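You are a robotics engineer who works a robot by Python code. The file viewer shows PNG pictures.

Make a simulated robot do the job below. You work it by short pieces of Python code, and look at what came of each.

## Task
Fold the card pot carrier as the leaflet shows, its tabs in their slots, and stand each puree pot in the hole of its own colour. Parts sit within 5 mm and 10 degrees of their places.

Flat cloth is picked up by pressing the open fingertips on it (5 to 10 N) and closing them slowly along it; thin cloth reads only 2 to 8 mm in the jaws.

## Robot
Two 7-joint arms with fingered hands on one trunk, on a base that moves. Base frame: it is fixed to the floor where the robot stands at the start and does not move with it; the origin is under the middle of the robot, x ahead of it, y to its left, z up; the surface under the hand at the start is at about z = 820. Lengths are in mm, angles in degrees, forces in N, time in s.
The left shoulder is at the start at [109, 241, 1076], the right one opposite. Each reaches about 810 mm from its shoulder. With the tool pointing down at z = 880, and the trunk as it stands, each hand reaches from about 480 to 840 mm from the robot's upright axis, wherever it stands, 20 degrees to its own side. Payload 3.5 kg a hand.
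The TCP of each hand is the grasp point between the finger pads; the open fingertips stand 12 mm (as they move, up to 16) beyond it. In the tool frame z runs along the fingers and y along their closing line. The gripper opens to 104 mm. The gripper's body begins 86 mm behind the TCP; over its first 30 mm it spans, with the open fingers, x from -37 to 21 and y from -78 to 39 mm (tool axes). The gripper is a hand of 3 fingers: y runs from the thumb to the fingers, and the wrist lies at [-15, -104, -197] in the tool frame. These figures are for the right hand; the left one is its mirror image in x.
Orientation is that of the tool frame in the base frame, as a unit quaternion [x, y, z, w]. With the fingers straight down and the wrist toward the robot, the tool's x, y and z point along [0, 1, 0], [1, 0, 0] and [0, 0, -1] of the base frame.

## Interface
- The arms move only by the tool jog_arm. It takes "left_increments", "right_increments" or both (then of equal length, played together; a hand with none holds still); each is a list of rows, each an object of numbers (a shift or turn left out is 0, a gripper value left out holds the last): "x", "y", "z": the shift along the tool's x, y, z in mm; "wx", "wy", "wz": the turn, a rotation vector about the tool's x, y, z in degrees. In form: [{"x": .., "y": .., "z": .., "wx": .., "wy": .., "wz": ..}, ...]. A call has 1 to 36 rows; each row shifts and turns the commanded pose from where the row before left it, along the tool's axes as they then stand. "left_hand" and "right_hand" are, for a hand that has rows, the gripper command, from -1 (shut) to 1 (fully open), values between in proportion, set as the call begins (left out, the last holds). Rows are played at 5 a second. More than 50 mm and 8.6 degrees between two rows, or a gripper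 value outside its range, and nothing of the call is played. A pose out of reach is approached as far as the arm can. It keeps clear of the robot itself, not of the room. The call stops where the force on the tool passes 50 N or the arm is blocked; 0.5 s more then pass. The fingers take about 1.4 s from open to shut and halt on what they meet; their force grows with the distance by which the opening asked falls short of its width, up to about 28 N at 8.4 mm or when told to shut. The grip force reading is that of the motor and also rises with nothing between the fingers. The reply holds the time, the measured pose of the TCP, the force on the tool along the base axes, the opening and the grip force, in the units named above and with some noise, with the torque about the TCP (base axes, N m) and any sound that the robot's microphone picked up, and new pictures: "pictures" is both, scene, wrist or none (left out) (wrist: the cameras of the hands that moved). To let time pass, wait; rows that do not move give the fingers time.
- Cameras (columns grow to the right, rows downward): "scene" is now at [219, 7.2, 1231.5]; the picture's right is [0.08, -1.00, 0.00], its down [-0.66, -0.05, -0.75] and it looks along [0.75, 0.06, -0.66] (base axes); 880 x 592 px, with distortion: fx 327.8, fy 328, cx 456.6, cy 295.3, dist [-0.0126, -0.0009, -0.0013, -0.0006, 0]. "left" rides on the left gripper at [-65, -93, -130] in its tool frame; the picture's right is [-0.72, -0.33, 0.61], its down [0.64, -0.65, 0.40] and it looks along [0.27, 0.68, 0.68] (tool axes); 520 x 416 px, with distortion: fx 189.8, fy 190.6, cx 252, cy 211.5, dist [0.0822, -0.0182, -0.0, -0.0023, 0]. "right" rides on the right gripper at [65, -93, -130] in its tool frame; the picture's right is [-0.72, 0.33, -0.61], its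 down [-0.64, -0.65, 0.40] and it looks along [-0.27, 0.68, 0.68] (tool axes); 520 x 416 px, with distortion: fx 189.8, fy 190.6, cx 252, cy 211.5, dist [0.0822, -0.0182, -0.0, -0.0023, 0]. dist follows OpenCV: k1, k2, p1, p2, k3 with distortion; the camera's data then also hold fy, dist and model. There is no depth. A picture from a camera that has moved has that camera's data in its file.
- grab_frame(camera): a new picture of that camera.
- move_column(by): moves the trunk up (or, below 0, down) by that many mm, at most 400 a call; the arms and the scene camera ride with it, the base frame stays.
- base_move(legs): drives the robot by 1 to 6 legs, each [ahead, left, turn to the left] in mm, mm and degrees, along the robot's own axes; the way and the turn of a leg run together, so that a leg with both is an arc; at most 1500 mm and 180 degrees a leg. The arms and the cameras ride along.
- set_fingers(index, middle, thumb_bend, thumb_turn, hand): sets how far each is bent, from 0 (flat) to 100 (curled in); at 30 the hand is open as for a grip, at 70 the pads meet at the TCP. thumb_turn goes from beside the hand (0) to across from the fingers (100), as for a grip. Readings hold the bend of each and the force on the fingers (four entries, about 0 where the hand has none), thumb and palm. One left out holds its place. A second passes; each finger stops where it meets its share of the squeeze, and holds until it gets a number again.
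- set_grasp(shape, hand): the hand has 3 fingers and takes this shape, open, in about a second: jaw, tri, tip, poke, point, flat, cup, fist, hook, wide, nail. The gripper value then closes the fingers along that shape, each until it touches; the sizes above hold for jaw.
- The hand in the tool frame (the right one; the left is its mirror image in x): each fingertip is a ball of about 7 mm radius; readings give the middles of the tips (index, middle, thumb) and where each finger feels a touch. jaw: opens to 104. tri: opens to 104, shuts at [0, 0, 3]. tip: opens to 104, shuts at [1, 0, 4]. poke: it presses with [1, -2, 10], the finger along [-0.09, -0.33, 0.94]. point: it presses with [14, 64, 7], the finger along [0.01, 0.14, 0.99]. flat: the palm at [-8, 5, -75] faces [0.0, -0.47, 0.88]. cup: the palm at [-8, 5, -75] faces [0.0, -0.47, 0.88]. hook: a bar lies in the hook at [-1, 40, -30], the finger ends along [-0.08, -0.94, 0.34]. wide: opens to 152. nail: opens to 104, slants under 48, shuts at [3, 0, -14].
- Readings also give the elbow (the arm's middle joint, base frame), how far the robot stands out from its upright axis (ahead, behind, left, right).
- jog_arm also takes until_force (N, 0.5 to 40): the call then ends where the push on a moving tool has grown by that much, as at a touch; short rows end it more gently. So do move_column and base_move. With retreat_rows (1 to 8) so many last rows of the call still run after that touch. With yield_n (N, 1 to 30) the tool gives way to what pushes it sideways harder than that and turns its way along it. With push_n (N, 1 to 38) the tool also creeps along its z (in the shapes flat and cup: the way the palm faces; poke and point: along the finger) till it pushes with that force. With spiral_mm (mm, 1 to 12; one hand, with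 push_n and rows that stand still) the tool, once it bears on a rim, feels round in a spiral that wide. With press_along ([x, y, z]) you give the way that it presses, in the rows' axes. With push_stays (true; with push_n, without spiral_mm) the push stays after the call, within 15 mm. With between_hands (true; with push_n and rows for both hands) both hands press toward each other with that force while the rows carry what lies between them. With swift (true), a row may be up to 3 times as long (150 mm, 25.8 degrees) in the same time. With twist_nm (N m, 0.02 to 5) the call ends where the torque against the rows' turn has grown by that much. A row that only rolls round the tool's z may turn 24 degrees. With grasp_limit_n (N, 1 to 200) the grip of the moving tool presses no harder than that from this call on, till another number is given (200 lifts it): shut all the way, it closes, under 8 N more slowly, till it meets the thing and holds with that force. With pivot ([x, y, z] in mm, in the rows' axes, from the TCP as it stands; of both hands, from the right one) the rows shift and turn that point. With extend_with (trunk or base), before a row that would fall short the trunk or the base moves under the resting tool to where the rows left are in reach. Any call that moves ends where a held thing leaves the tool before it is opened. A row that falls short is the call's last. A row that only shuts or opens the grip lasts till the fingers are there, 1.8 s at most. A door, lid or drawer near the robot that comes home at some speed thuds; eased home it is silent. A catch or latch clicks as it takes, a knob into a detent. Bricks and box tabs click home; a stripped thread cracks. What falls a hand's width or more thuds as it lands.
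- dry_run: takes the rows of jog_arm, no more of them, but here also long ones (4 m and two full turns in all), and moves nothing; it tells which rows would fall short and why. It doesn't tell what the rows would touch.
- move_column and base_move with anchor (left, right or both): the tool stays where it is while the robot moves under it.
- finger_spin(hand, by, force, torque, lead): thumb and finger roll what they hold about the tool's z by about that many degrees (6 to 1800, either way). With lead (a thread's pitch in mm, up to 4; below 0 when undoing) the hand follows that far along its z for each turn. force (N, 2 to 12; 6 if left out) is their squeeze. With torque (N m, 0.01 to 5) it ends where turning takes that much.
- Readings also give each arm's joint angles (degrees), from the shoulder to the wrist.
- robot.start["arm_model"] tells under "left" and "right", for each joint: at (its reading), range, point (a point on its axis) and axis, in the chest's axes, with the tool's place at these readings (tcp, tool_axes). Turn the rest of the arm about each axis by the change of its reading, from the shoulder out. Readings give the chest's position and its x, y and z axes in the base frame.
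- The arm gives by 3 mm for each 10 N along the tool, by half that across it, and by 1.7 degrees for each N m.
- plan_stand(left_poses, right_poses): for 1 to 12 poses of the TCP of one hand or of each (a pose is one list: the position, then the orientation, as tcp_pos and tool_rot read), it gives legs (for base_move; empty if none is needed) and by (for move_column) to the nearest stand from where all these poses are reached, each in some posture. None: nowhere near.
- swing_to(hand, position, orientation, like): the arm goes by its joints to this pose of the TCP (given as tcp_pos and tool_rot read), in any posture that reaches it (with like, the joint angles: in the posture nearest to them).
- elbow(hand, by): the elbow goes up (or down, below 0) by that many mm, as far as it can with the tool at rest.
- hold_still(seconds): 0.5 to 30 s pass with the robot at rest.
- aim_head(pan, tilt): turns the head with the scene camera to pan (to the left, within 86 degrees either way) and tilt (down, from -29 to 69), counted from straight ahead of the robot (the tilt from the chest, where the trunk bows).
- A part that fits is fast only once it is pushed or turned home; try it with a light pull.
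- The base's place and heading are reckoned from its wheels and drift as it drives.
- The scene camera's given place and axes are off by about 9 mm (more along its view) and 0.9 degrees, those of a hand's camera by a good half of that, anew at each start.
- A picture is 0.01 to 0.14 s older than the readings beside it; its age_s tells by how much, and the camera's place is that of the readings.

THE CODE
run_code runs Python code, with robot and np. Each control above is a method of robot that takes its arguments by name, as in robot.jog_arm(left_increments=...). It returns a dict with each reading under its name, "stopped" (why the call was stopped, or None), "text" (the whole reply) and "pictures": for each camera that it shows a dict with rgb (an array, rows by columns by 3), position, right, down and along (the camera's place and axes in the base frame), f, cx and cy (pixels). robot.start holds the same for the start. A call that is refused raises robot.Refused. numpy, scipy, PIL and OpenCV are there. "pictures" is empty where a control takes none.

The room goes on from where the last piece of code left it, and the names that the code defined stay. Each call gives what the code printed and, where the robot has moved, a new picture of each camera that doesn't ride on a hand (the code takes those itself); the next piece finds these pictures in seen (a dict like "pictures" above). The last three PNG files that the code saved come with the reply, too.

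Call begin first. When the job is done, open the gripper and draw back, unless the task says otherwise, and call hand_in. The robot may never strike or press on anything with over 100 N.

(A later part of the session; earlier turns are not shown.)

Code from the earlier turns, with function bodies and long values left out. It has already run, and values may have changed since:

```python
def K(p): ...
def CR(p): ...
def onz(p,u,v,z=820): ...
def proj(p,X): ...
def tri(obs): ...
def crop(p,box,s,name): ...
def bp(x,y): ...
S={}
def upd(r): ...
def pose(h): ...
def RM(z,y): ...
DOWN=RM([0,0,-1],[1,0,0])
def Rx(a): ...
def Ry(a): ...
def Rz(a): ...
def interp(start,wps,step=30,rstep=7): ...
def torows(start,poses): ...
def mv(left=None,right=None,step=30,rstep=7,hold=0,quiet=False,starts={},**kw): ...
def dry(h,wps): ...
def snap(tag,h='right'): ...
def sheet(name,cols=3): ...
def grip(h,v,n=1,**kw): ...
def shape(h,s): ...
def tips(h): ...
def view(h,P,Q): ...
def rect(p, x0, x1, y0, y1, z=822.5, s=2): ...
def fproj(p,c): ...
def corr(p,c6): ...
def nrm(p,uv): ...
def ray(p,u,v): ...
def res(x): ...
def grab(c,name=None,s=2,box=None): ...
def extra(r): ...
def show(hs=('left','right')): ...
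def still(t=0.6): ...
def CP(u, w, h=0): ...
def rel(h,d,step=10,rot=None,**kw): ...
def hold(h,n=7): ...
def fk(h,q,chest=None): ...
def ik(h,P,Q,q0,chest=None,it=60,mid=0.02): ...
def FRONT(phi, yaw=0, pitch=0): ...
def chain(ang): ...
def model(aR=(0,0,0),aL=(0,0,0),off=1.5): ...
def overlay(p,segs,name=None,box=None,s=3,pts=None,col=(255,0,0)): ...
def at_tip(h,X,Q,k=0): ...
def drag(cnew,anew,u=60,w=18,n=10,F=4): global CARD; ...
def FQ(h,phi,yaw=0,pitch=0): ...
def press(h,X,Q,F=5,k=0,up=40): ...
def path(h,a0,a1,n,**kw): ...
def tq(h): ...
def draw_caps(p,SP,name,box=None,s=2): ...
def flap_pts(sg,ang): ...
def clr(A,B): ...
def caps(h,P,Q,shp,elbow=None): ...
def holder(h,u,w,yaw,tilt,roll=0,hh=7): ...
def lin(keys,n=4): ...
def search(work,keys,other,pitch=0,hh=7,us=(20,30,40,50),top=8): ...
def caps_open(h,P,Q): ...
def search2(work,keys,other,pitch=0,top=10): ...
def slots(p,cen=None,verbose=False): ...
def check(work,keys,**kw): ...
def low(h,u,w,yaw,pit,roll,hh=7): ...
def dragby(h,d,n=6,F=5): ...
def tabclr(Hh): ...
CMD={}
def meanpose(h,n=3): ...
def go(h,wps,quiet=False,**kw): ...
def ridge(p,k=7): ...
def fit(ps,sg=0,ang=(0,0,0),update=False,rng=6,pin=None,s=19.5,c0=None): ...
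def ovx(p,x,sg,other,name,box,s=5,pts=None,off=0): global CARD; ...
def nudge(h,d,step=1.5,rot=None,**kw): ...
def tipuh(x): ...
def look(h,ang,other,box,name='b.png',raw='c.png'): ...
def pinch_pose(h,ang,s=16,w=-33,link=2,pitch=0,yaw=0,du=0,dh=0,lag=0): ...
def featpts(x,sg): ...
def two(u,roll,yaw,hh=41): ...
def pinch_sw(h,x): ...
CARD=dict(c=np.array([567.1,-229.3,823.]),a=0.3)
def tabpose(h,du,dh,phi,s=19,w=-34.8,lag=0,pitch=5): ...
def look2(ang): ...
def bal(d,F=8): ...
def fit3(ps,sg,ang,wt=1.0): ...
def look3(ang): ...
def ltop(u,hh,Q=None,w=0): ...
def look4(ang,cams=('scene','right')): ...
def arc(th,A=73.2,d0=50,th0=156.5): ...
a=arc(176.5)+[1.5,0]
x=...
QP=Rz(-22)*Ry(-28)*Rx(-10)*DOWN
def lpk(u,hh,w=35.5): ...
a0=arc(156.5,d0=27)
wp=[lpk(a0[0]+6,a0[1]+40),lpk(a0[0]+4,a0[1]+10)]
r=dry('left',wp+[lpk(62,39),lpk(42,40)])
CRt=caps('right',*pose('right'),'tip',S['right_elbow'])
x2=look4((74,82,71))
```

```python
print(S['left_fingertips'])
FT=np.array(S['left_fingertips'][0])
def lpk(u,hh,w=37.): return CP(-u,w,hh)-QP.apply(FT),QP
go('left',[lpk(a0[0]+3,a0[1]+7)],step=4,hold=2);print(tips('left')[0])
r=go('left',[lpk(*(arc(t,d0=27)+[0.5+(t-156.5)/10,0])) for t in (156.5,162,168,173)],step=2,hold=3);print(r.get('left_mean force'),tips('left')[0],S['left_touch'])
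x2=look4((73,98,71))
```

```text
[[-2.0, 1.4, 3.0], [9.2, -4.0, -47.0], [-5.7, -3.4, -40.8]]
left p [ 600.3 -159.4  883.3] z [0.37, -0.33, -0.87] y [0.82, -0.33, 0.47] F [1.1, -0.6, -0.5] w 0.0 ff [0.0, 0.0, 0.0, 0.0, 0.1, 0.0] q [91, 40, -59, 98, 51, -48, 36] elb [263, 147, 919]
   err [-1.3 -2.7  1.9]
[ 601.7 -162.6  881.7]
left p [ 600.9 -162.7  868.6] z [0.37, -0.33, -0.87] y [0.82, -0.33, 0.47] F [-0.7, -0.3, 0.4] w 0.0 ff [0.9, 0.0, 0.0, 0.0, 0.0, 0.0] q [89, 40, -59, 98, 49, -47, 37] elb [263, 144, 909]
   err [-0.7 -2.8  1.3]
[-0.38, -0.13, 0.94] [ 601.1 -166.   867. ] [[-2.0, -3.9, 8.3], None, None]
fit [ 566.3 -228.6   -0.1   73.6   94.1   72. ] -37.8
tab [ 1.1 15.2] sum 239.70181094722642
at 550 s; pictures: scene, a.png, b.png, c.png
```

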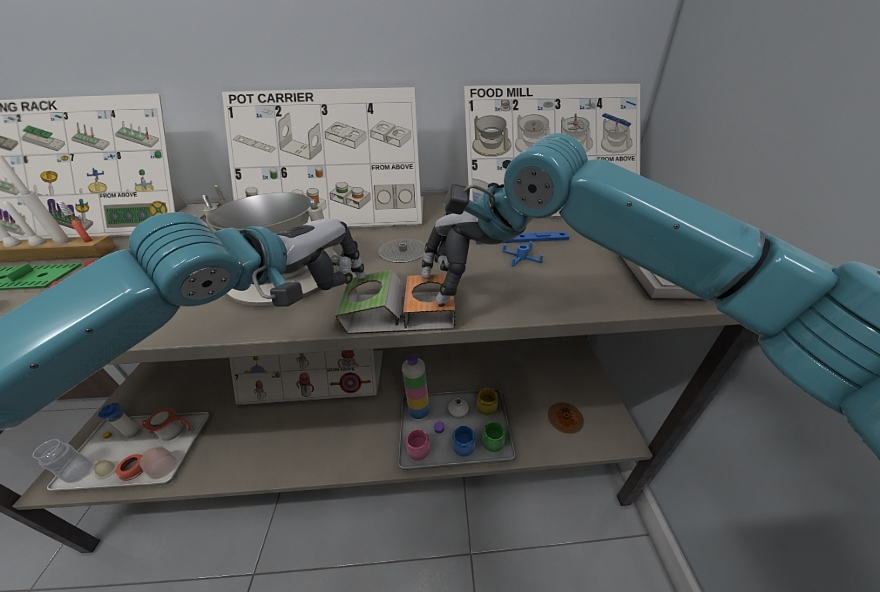

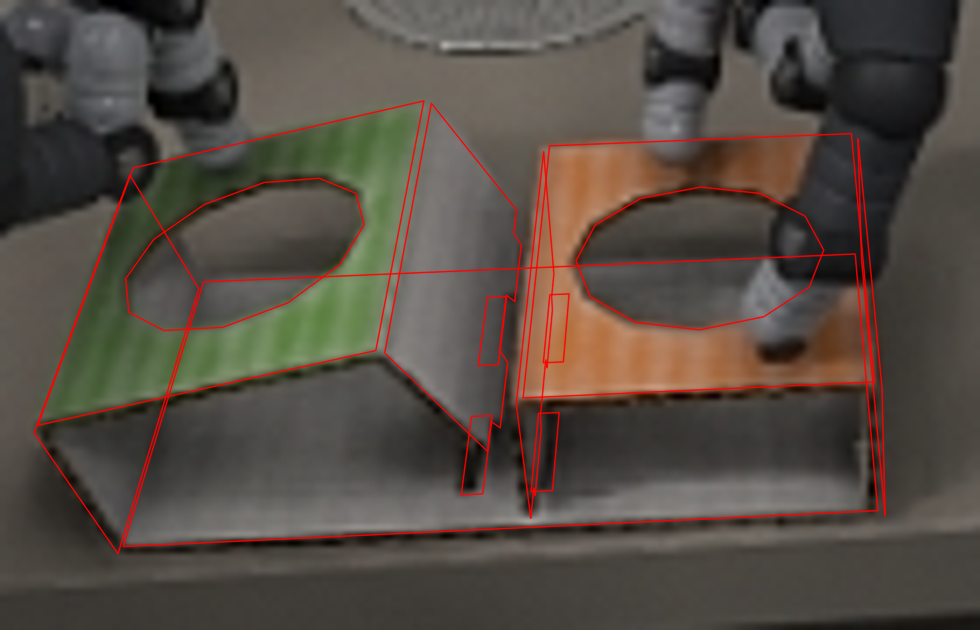

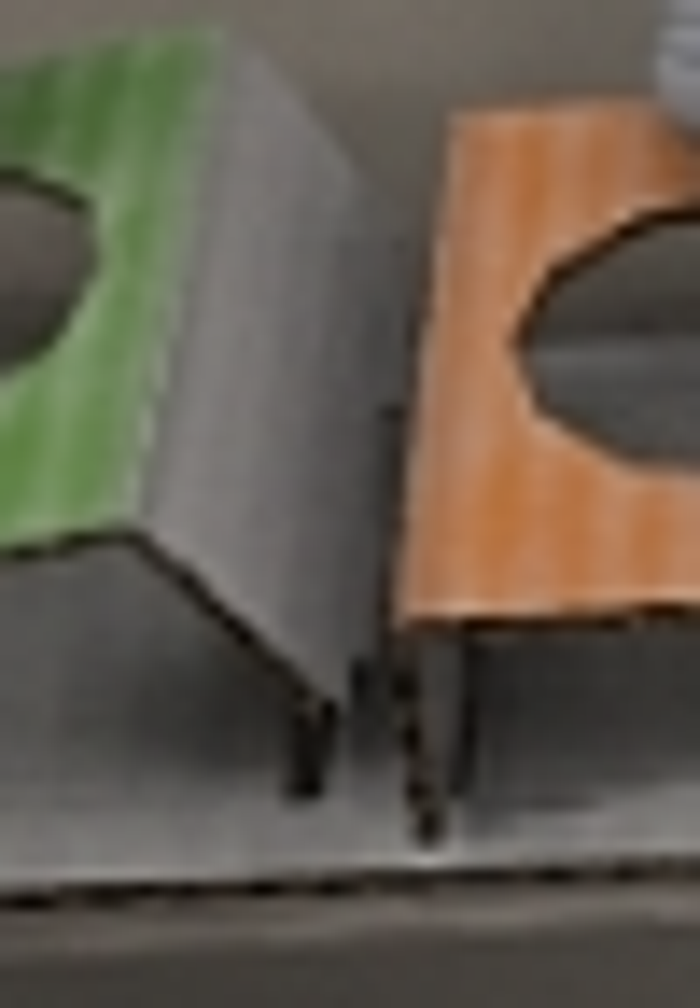

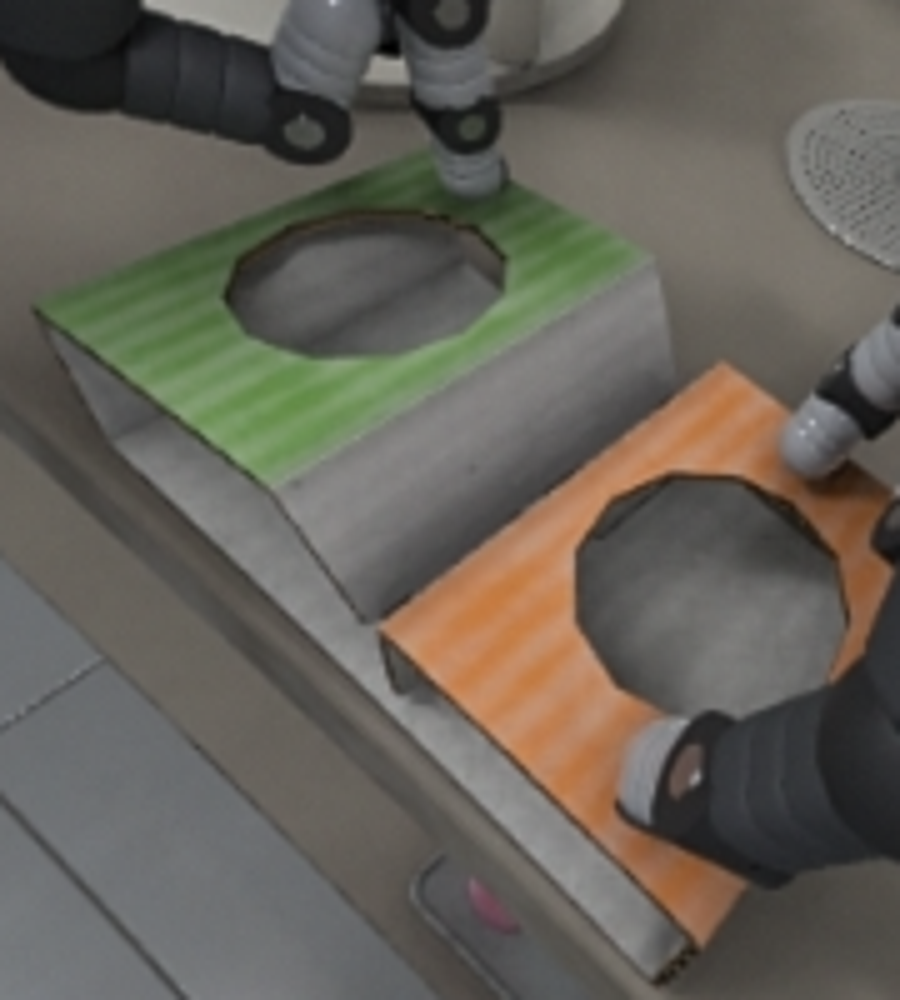

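```python
x=x2
for d in ([0,0.5,-2.2],[0,1.5,-1.2],[0,1.5,-0.8]):
    r=nudge('left',d,step=1.,hold=2,quiet=True);print(tips('left')[0],r.get('left_mean force'),S['left_finger forces'])
    x=fit3([grab('scene')],-1,x[3:]+[0,2,0]);print(tipuh(x))
    if 'click' in r['text'] or x[3]<70.5: break
x2=look4(x[3:])
```

```text
[ 603.2 -163.3  865.4] [-0.61, 0.5, 1.21] [1.0, 0.0, 0.0, 0.0, 0.0, 0.0]
fit [ 566.2 -228.4   -0.    73.6   98.3   71.9] -35.4
[2.5 9. ]
[ 601.5 -161.9  862.7] [0.55, -0.84, 2.0] [1.5, 0.0, 0.0, 0.0, 0.1, 0.1]
fit [ 566.3 -228.6    0.    72.8  101.8   71. ] -34.2
[3.6 5.2]
[ 599.3 -161.2  864. ] [0.42, -0.48, 1.68] [2.3, 0.0, 0.1, 0.0, 0.1, 0.1]
fit [ 566.3 -228.8   -0.1   71.5  106.4   68.4] -33.0
[4.5 0.7]
fit [ 566.3 -228.8   -0.1   71.5  106.4   68.4] -33.2
tab [4.5 0.7] sum 246.35753733139543
at 554 s; pictures: scene, a.png, b.png, c.png
```

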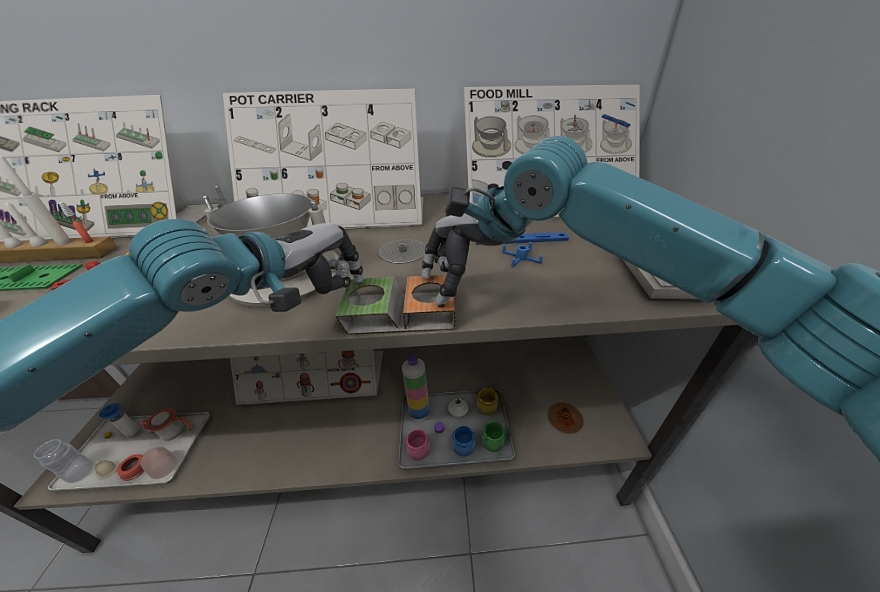

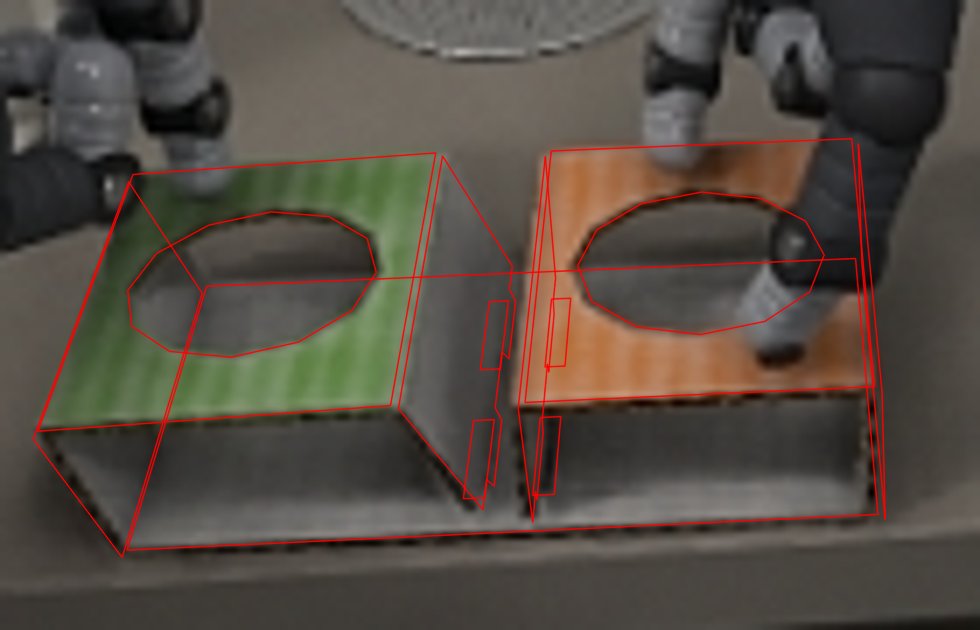

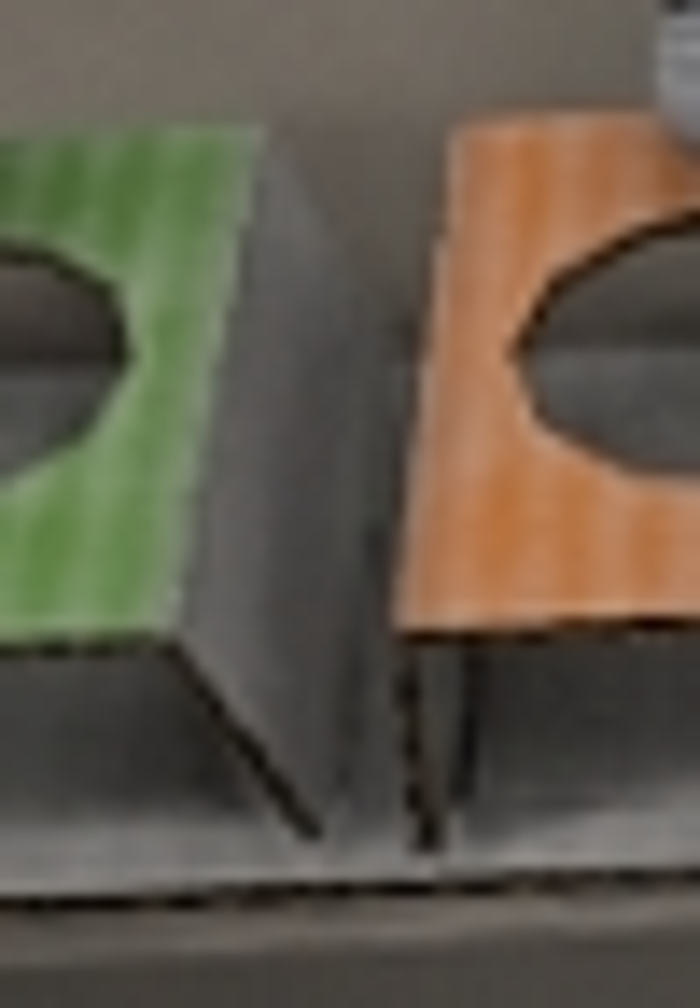

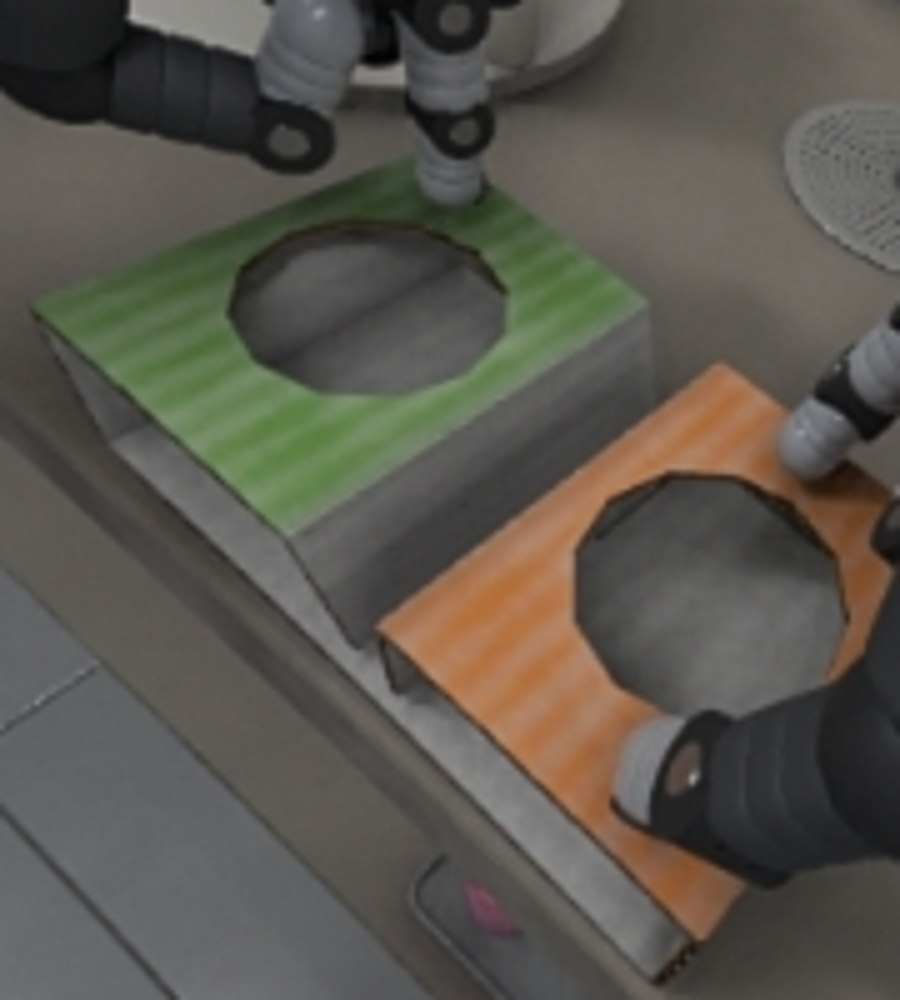

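```python
x=x2
for i in range(5):
    Fz=r.get('left_mean force')[2]
    r=nudge('left',[0,1.5,-0.6 if Fz<2.5 else -0.1],step=0.8,hold=3,quiet=True);print(tips('left')[0],r.get('left_mean force'),S['left_finger forces'])
    x=fit3([grab('scene')],-1,x[3:]);print(tipuh(x))
    if 'click' in r['text'] or x[3]<66 or tipuh(x)[1]<-0.8: break
x2=look4(x[3:])
```

```text
[ 590.5 -154.7  861.7] [0.58, -0.48, 4.09] [3.2, 0.0, 0.1, 0.1, 0.0, 0.0]
fit [ 566.2 -228.8   -0.1   71.4  106.5   68.6] -32.8
[4.6 0.7]
[ 593.8 -154.7  863.7] [-0.84, -0.51, 4.51] [4.4, 0.1, 0.0, 0.0, 0.0, 0.0]
fit [ 566.3 -228.8   -0.2   70.7  106.8   70.6] -30.5
[6.  0.6]
[ 593.7 -153.1  862.7] [0.14, -1.72, 4.12] [4.4, 0.1, 0.1, 0.0, 0.0, 0.0]
fit [ 566.3 -228.8   -0.2   70.1  107.4   69.8] -30.3
[5.8 0.7]
[ 593.6 -154.3  863.1] [0.07, -1.55, 4.02] [4.0, 0.0, 0.1, 0.0, 0.0, 0.1]
fit [ 566.3 -228.8   -0.2   70.2  107.4   69.6] -30.1
[5.7 0.7]
[ 593.1 -152.5  864.1] [-0.52, -1.56, 4.09] [4.2, 0.1, 0.0, 0.1, 0.0, 0.0]
fit [ 566.3 -228.7   -0.3   70.6  106.9   70.4] -30.6
[5.9 0.7]
fit [ 566.3 -228.7   -0.3   70.6  106.9   70.5] -30.6
tab [5.9 0.7] sum 247.97188411669447
at 562 s; pictures: scene, a.png, b.png, c.png
```

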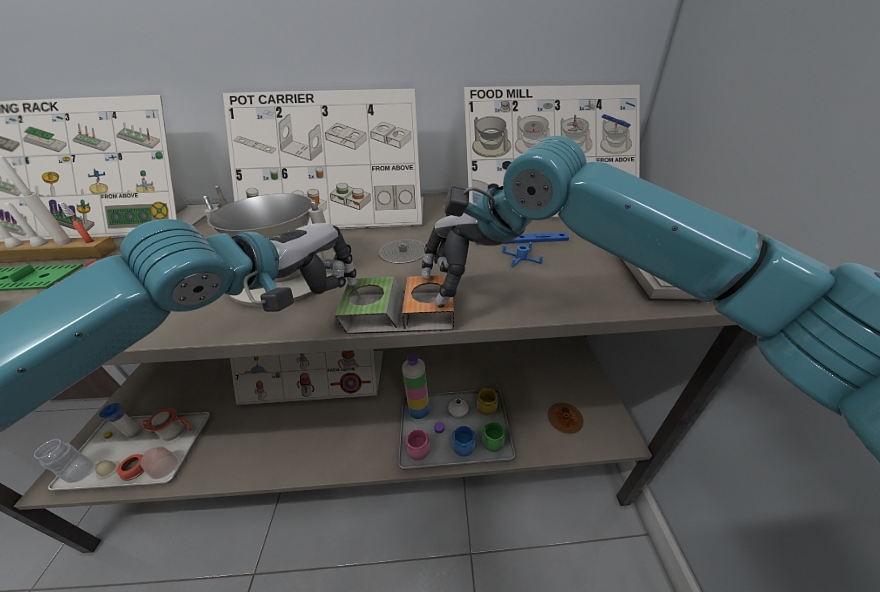

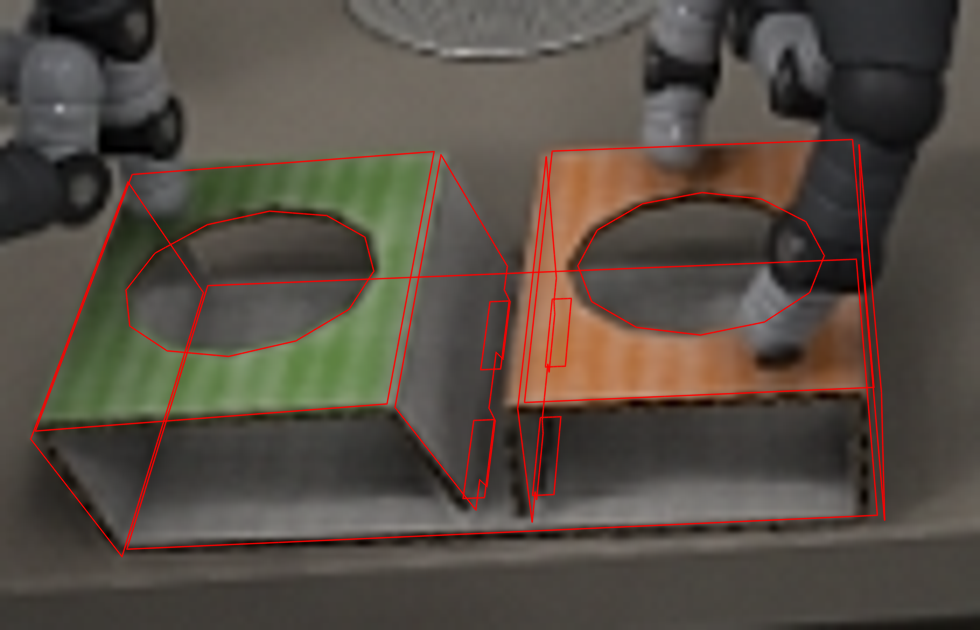

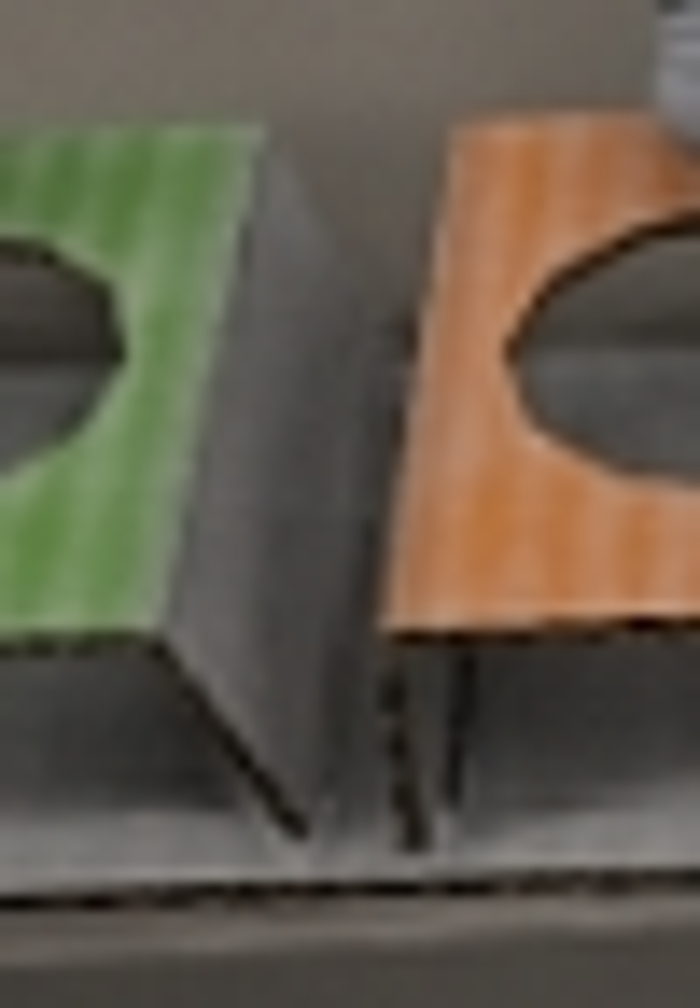

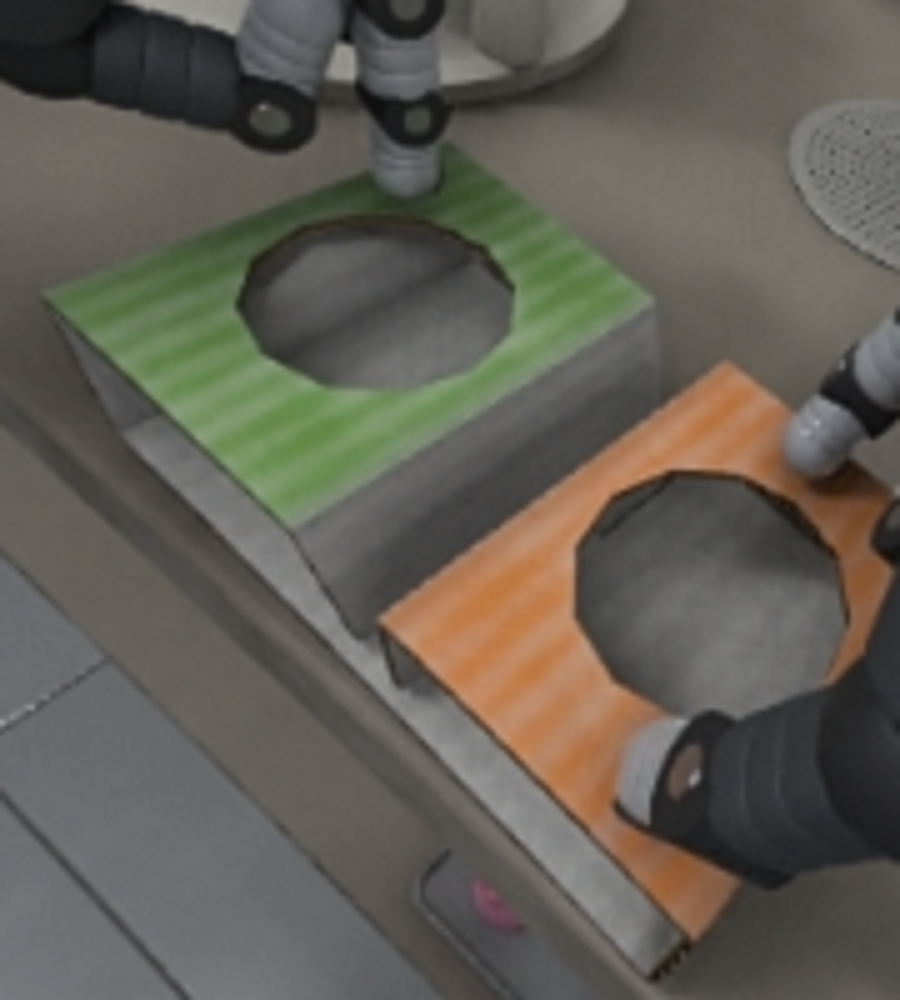

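```python
show();print(S['left_touch'],S['left_bend'])
def track(ang,wt=0.15):
    x=fit3([grab('scene')],-1,ang,wt);CARD['c']=np.array([x[0],x[1],823.]);CARD['a']=float(x[2]);print('tab',tipuh(x),'sum',round(x[3:].sum(),1));return x
x=track(x2[3:]);x=track(x[3:])
for i in range(4):
    r=nudge('left',[0,1.2,-0.8],step=0.8,hold=3,quiet=True);F=r.get('left_mean force');print(tips('left')[0],F,S['left_finger forces'],'R',S['right_force'],S['right_finger forces'])
    x=track(x[3:])
    if 'click' in r['text'] or x[3]<66 or tipuh(x)[1]<-0.8 or F[2]>9: break
x2=look4(x[3:])
```

```text
left p [ 600.7 -150.6  866.5] z [0.37, -0.34, -0.87] y [0.81, -0.33, 0.48] F [-0.3, -1.1, 3.0] w 0.0 ff [4.2, 0.1, 0.0, 0.1, 0.0, 0.0] q [89, 42, -60, 98, 50, -45, 36] elb [257, 153, 915]
right p [ 566.6 -277.9  867.8] z [-0.13, 0.4, -0.91] y [0.96, 0.29, -0.01] F [-0.1, 0.8, 6.7] w 58.0 ff [4.6, 0.0, 0.0, 0.0, 3.0, 0.1] q [105, 22, -71, 78, 75, -63, 46] elb [316, -600, 969]
[[2.0, -7.3, 7.3], None, None] [74.0, 93.0, 100.0, 100.0]
fit [ 566.5 -227.3   -1.1   72.2  106.3   66.9] -32.5
tab [3.5 0.5] sum 245.3
fit [ 566.5 -227.3   -1.3   72.5  106.1   66.9] -33.5
tab [3.4 0.4] sum 245.4
[ 595.  -148.7  862.1] [-0.58, -1.53, 5.31] [5.7, 0.0, 0.0, 0.1, 0.0, 0.1] R [0.6, 0.4, 7.9] [4.5, 0.0, 0.0, 0.0, 4.0, 0.0]
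fit [ 566.4 -227.5   -1.3   72.1  106.1   68.1] -33.2
tab [4.1 0.5] sum 246.3
[ 593.9 -148.4  862.4] [1.55, -0.82, 5.2] [5.6, 0.1, 0.1, 0.1, 0.0, 0.0] R [0.0, -1.5, 8.9] [5.1, 0.1, 0.0, 0.1, 3.9, 0.0]
fit [ 566.4 -227.6   -1.3   69.6  106.7   68.5] -34.4
tab [4.8 2.7] sum 244.8
[ 594.4 -147.2  862.1] [-0.07, 0.05, 6.05] [6.0, 0.0, 0.0, 0.1, 0.0, 0.0] R [0.1, -1.1, 7.3] [7.3, 0.1, 0.0, 0.1, 0.0, 0.0]
fit [ 566.7 -226.9   -2.3   68.8  109.2   67.4] -34.0
tab [5.4 0.3] sum 245.4
[ 595.6 -146.8  861.3] [-0.72, -1.01, 6.78] [6.5, 0.0, 0.0, 0.0, 0.1, 0.1] R [-0.5, -0.5, 8.1] [7.1, 0.0, 0.1, 0.1, 0.8, 0.0]
fit [ 566.7 -227.    -2.4   68.2  109.7   67.1] -34.6
tab [5.6 0.4] sum 245.0
fit [ 566.6 -226.9   -2.4   68.2  109.7   67. ] -34.7
tab [5.5 0.4] sum 244.9214414817577
at 567 s; pictures: scene, a.png, b.png, c.png
```

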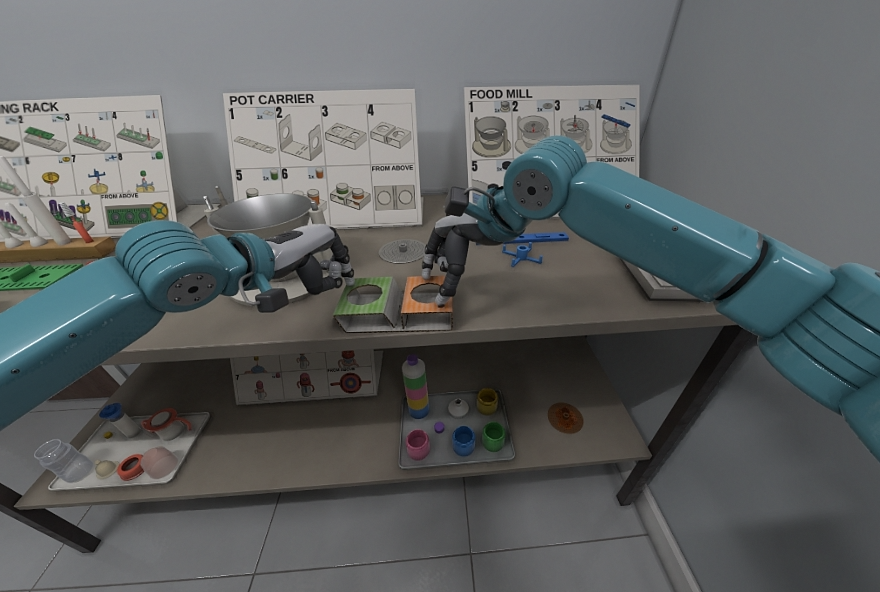

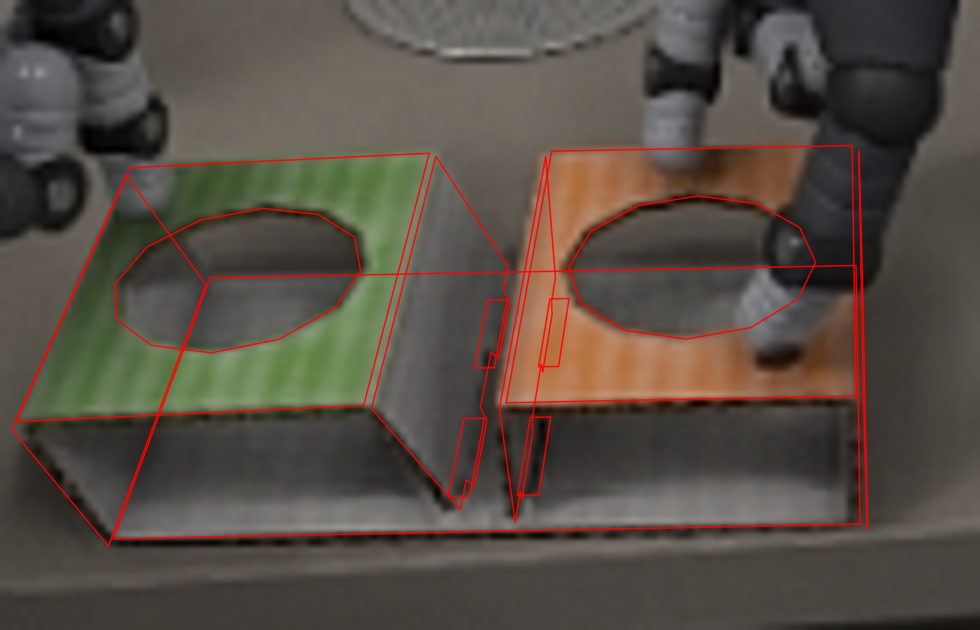

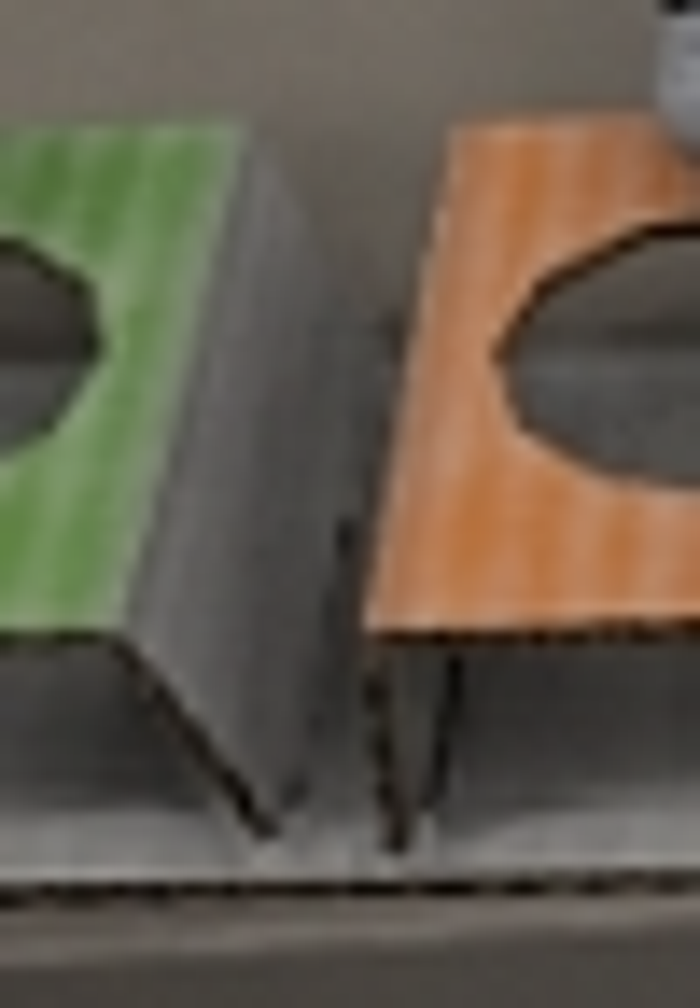

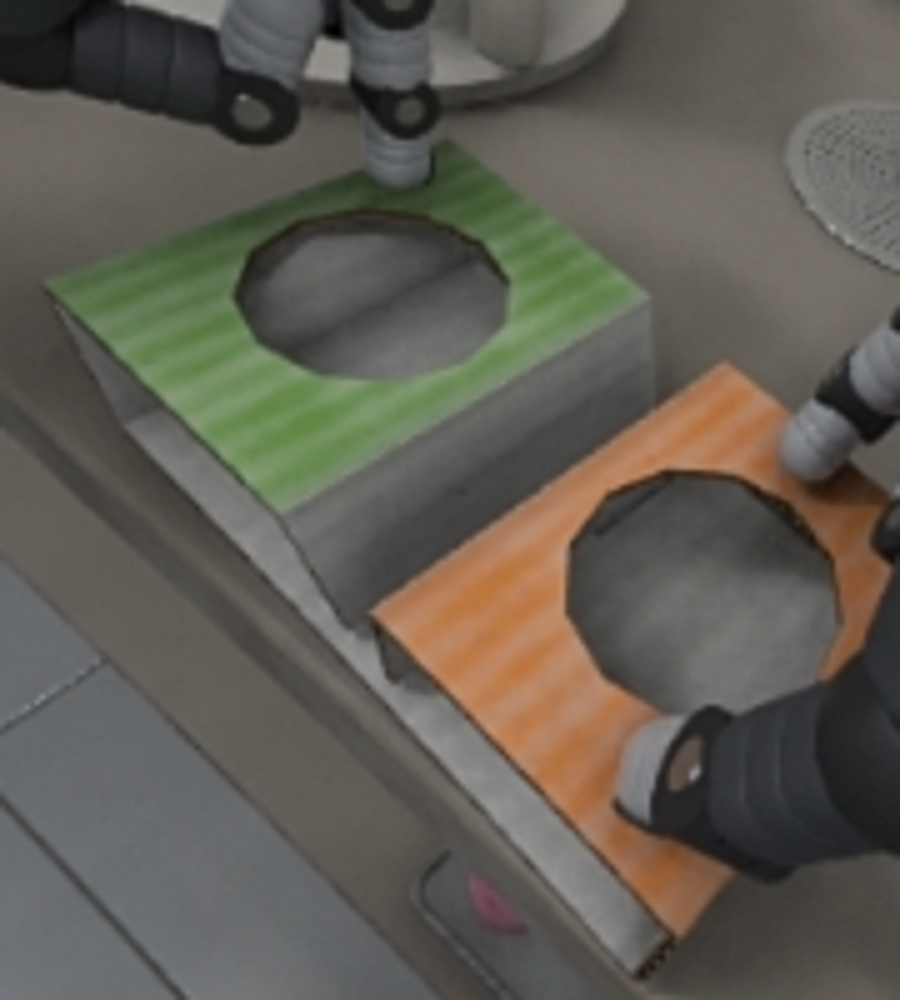

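```python
x=x2
for i in range(3):
    r=nudge('left',[0,1.0,-0.5],step=0.8,hold=3,quiet=True);F=r.get('left_mean force');print(tips('left')[0],F,S['left_finger forces'],'R',S['right_force'],S['right_finger forces'])
    x=track(x[3:])
    if 'click' in r['text'] or x[3]<64 or tipuh(x)[1]<-0.6 or F[2]>9: break
x2=look4(x[3:])
```

```text
>> heard: click, click
[ 596.5 -145.9  860.4] [-0.37, -0.94, 7.0] [7.3, 0.1, 0.0, 0.1, 0.0, 0.0] R [-1.3, -1.5, 8.5] [5.3, 0.0, 0.1, 0.0, 2.6, 0.1]
fit [ 566.7 -226.9   -2.4   66.7  111.9   67.5] -36.0
tab [ 7. -1.] sum 246.1
fit [ 566.7 -226.9   -2.4   66.7  111.9   67.6] -36.3
tab [ 7.  -1.1] sum 246.17625312099472
at 569 s; pictures: scene, a.png, b.png, c.png
```

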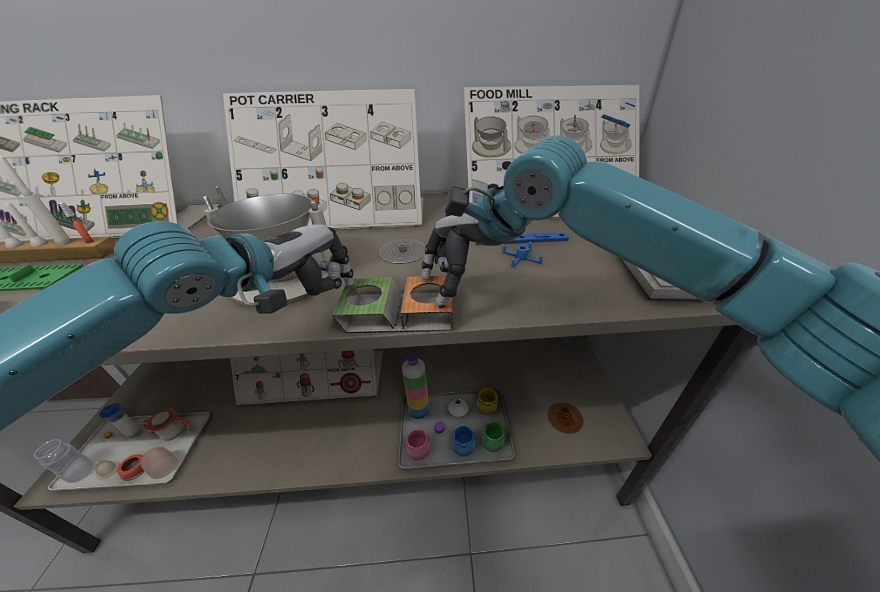

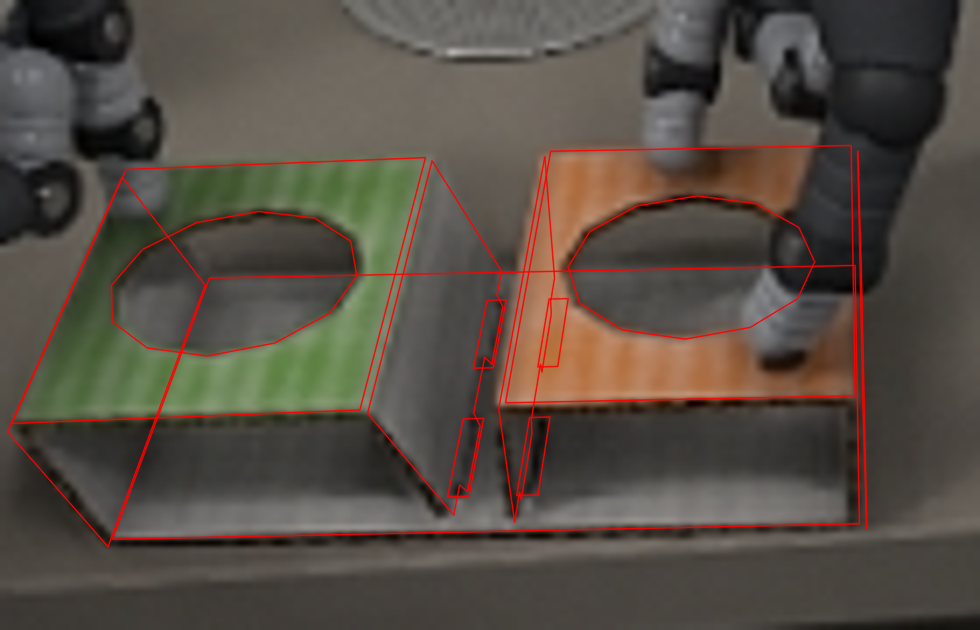

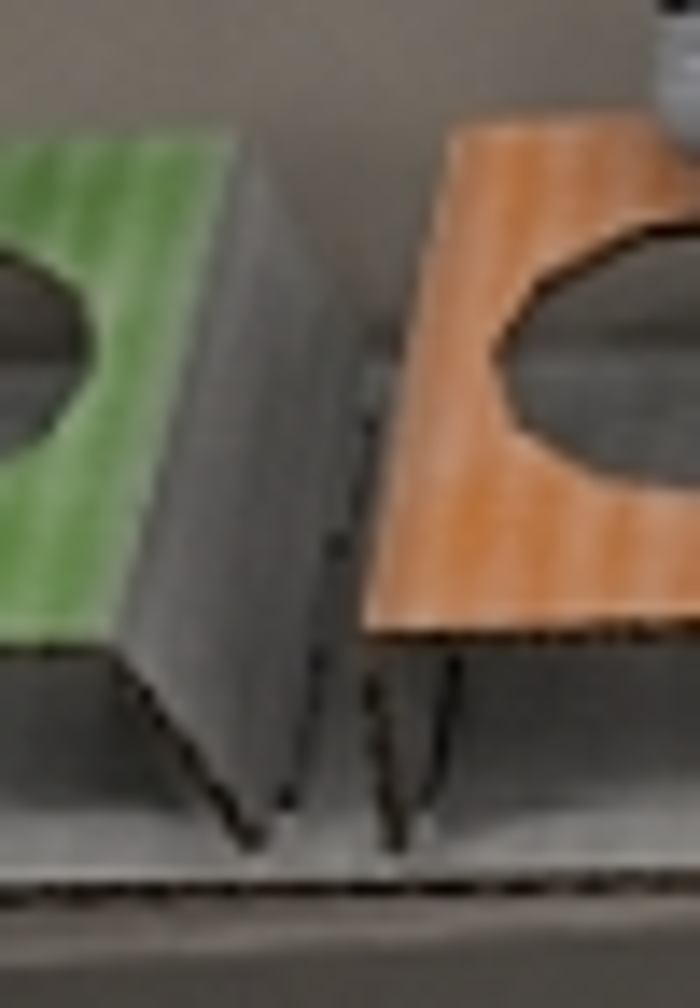

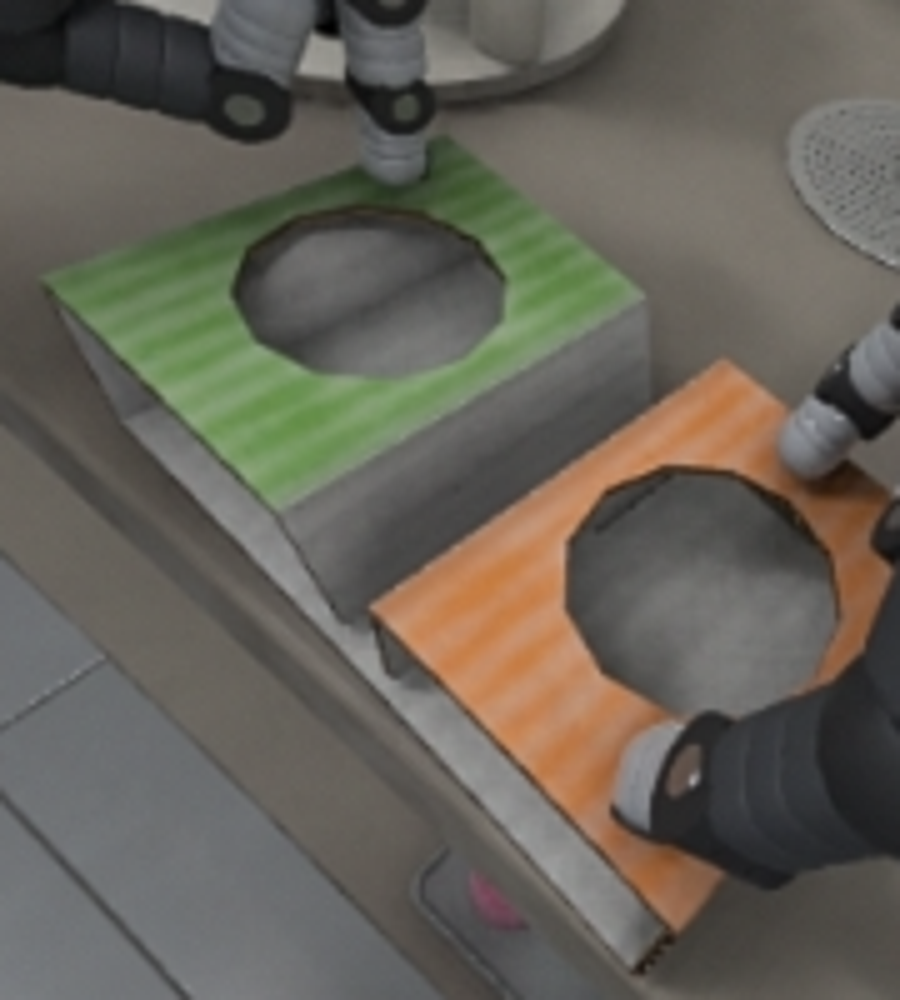

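```python
r=still();print(S['left_fingertips'],S['left_touch'],S['left_bend'],S['left_finger_force']);show()
print(pose('left')[1].inv().apply([0,0,-1]))
grab('left','a.png',6,(190,170,340,310))
crop(grab('right'),(150,130,230,210),12,'b.png')
```

```text
meanF L [-0.47, -0.8, 7.22] R [-0.66, -1.3, 7.68] touch [[2.4, -4.1, 7.5], None, None] [[-5.2, 38.3, 10.6], None, [-4.8, -41.4, 11.2]]
[[-2.8, -5.1, 1.2], [9.2, -4.0, -47.0], [-6.4, -2.7, -41.4]] [[2.4, -4.1, 7.5], None, None] [73.0, 93.0, 100.0, 100.0] 0.0
left p [ 601.6 -144.7  863.4] z [0.37, -0.34, -0.87] y [0.82, -0.33, 0.47] F [-0.9, -1.0, 7.5] w 0.0 ff [7.2, 0.0, 0.0, 0.1, 0.0, 0.1] q [88, 43, -60, 98, 51, -44, 35] elb [254, 156, 911]
right p [ 565.8 -277.9  869.9] z [-0.14, 0.4, -0.91] y [0.96, 0.3, -0.02] F [0.3, -1.1, 8.6] w 59.2 ff [3.7, 0.0, 0.0, 0.0, 4.3, 0.0] q [105, 22, -71, 78, 76, -64, 46] elb [319, -599, 972]
[ 0.2 -0.5  0.9]
at 569 s; pictures: scene, a.png, b.png
```

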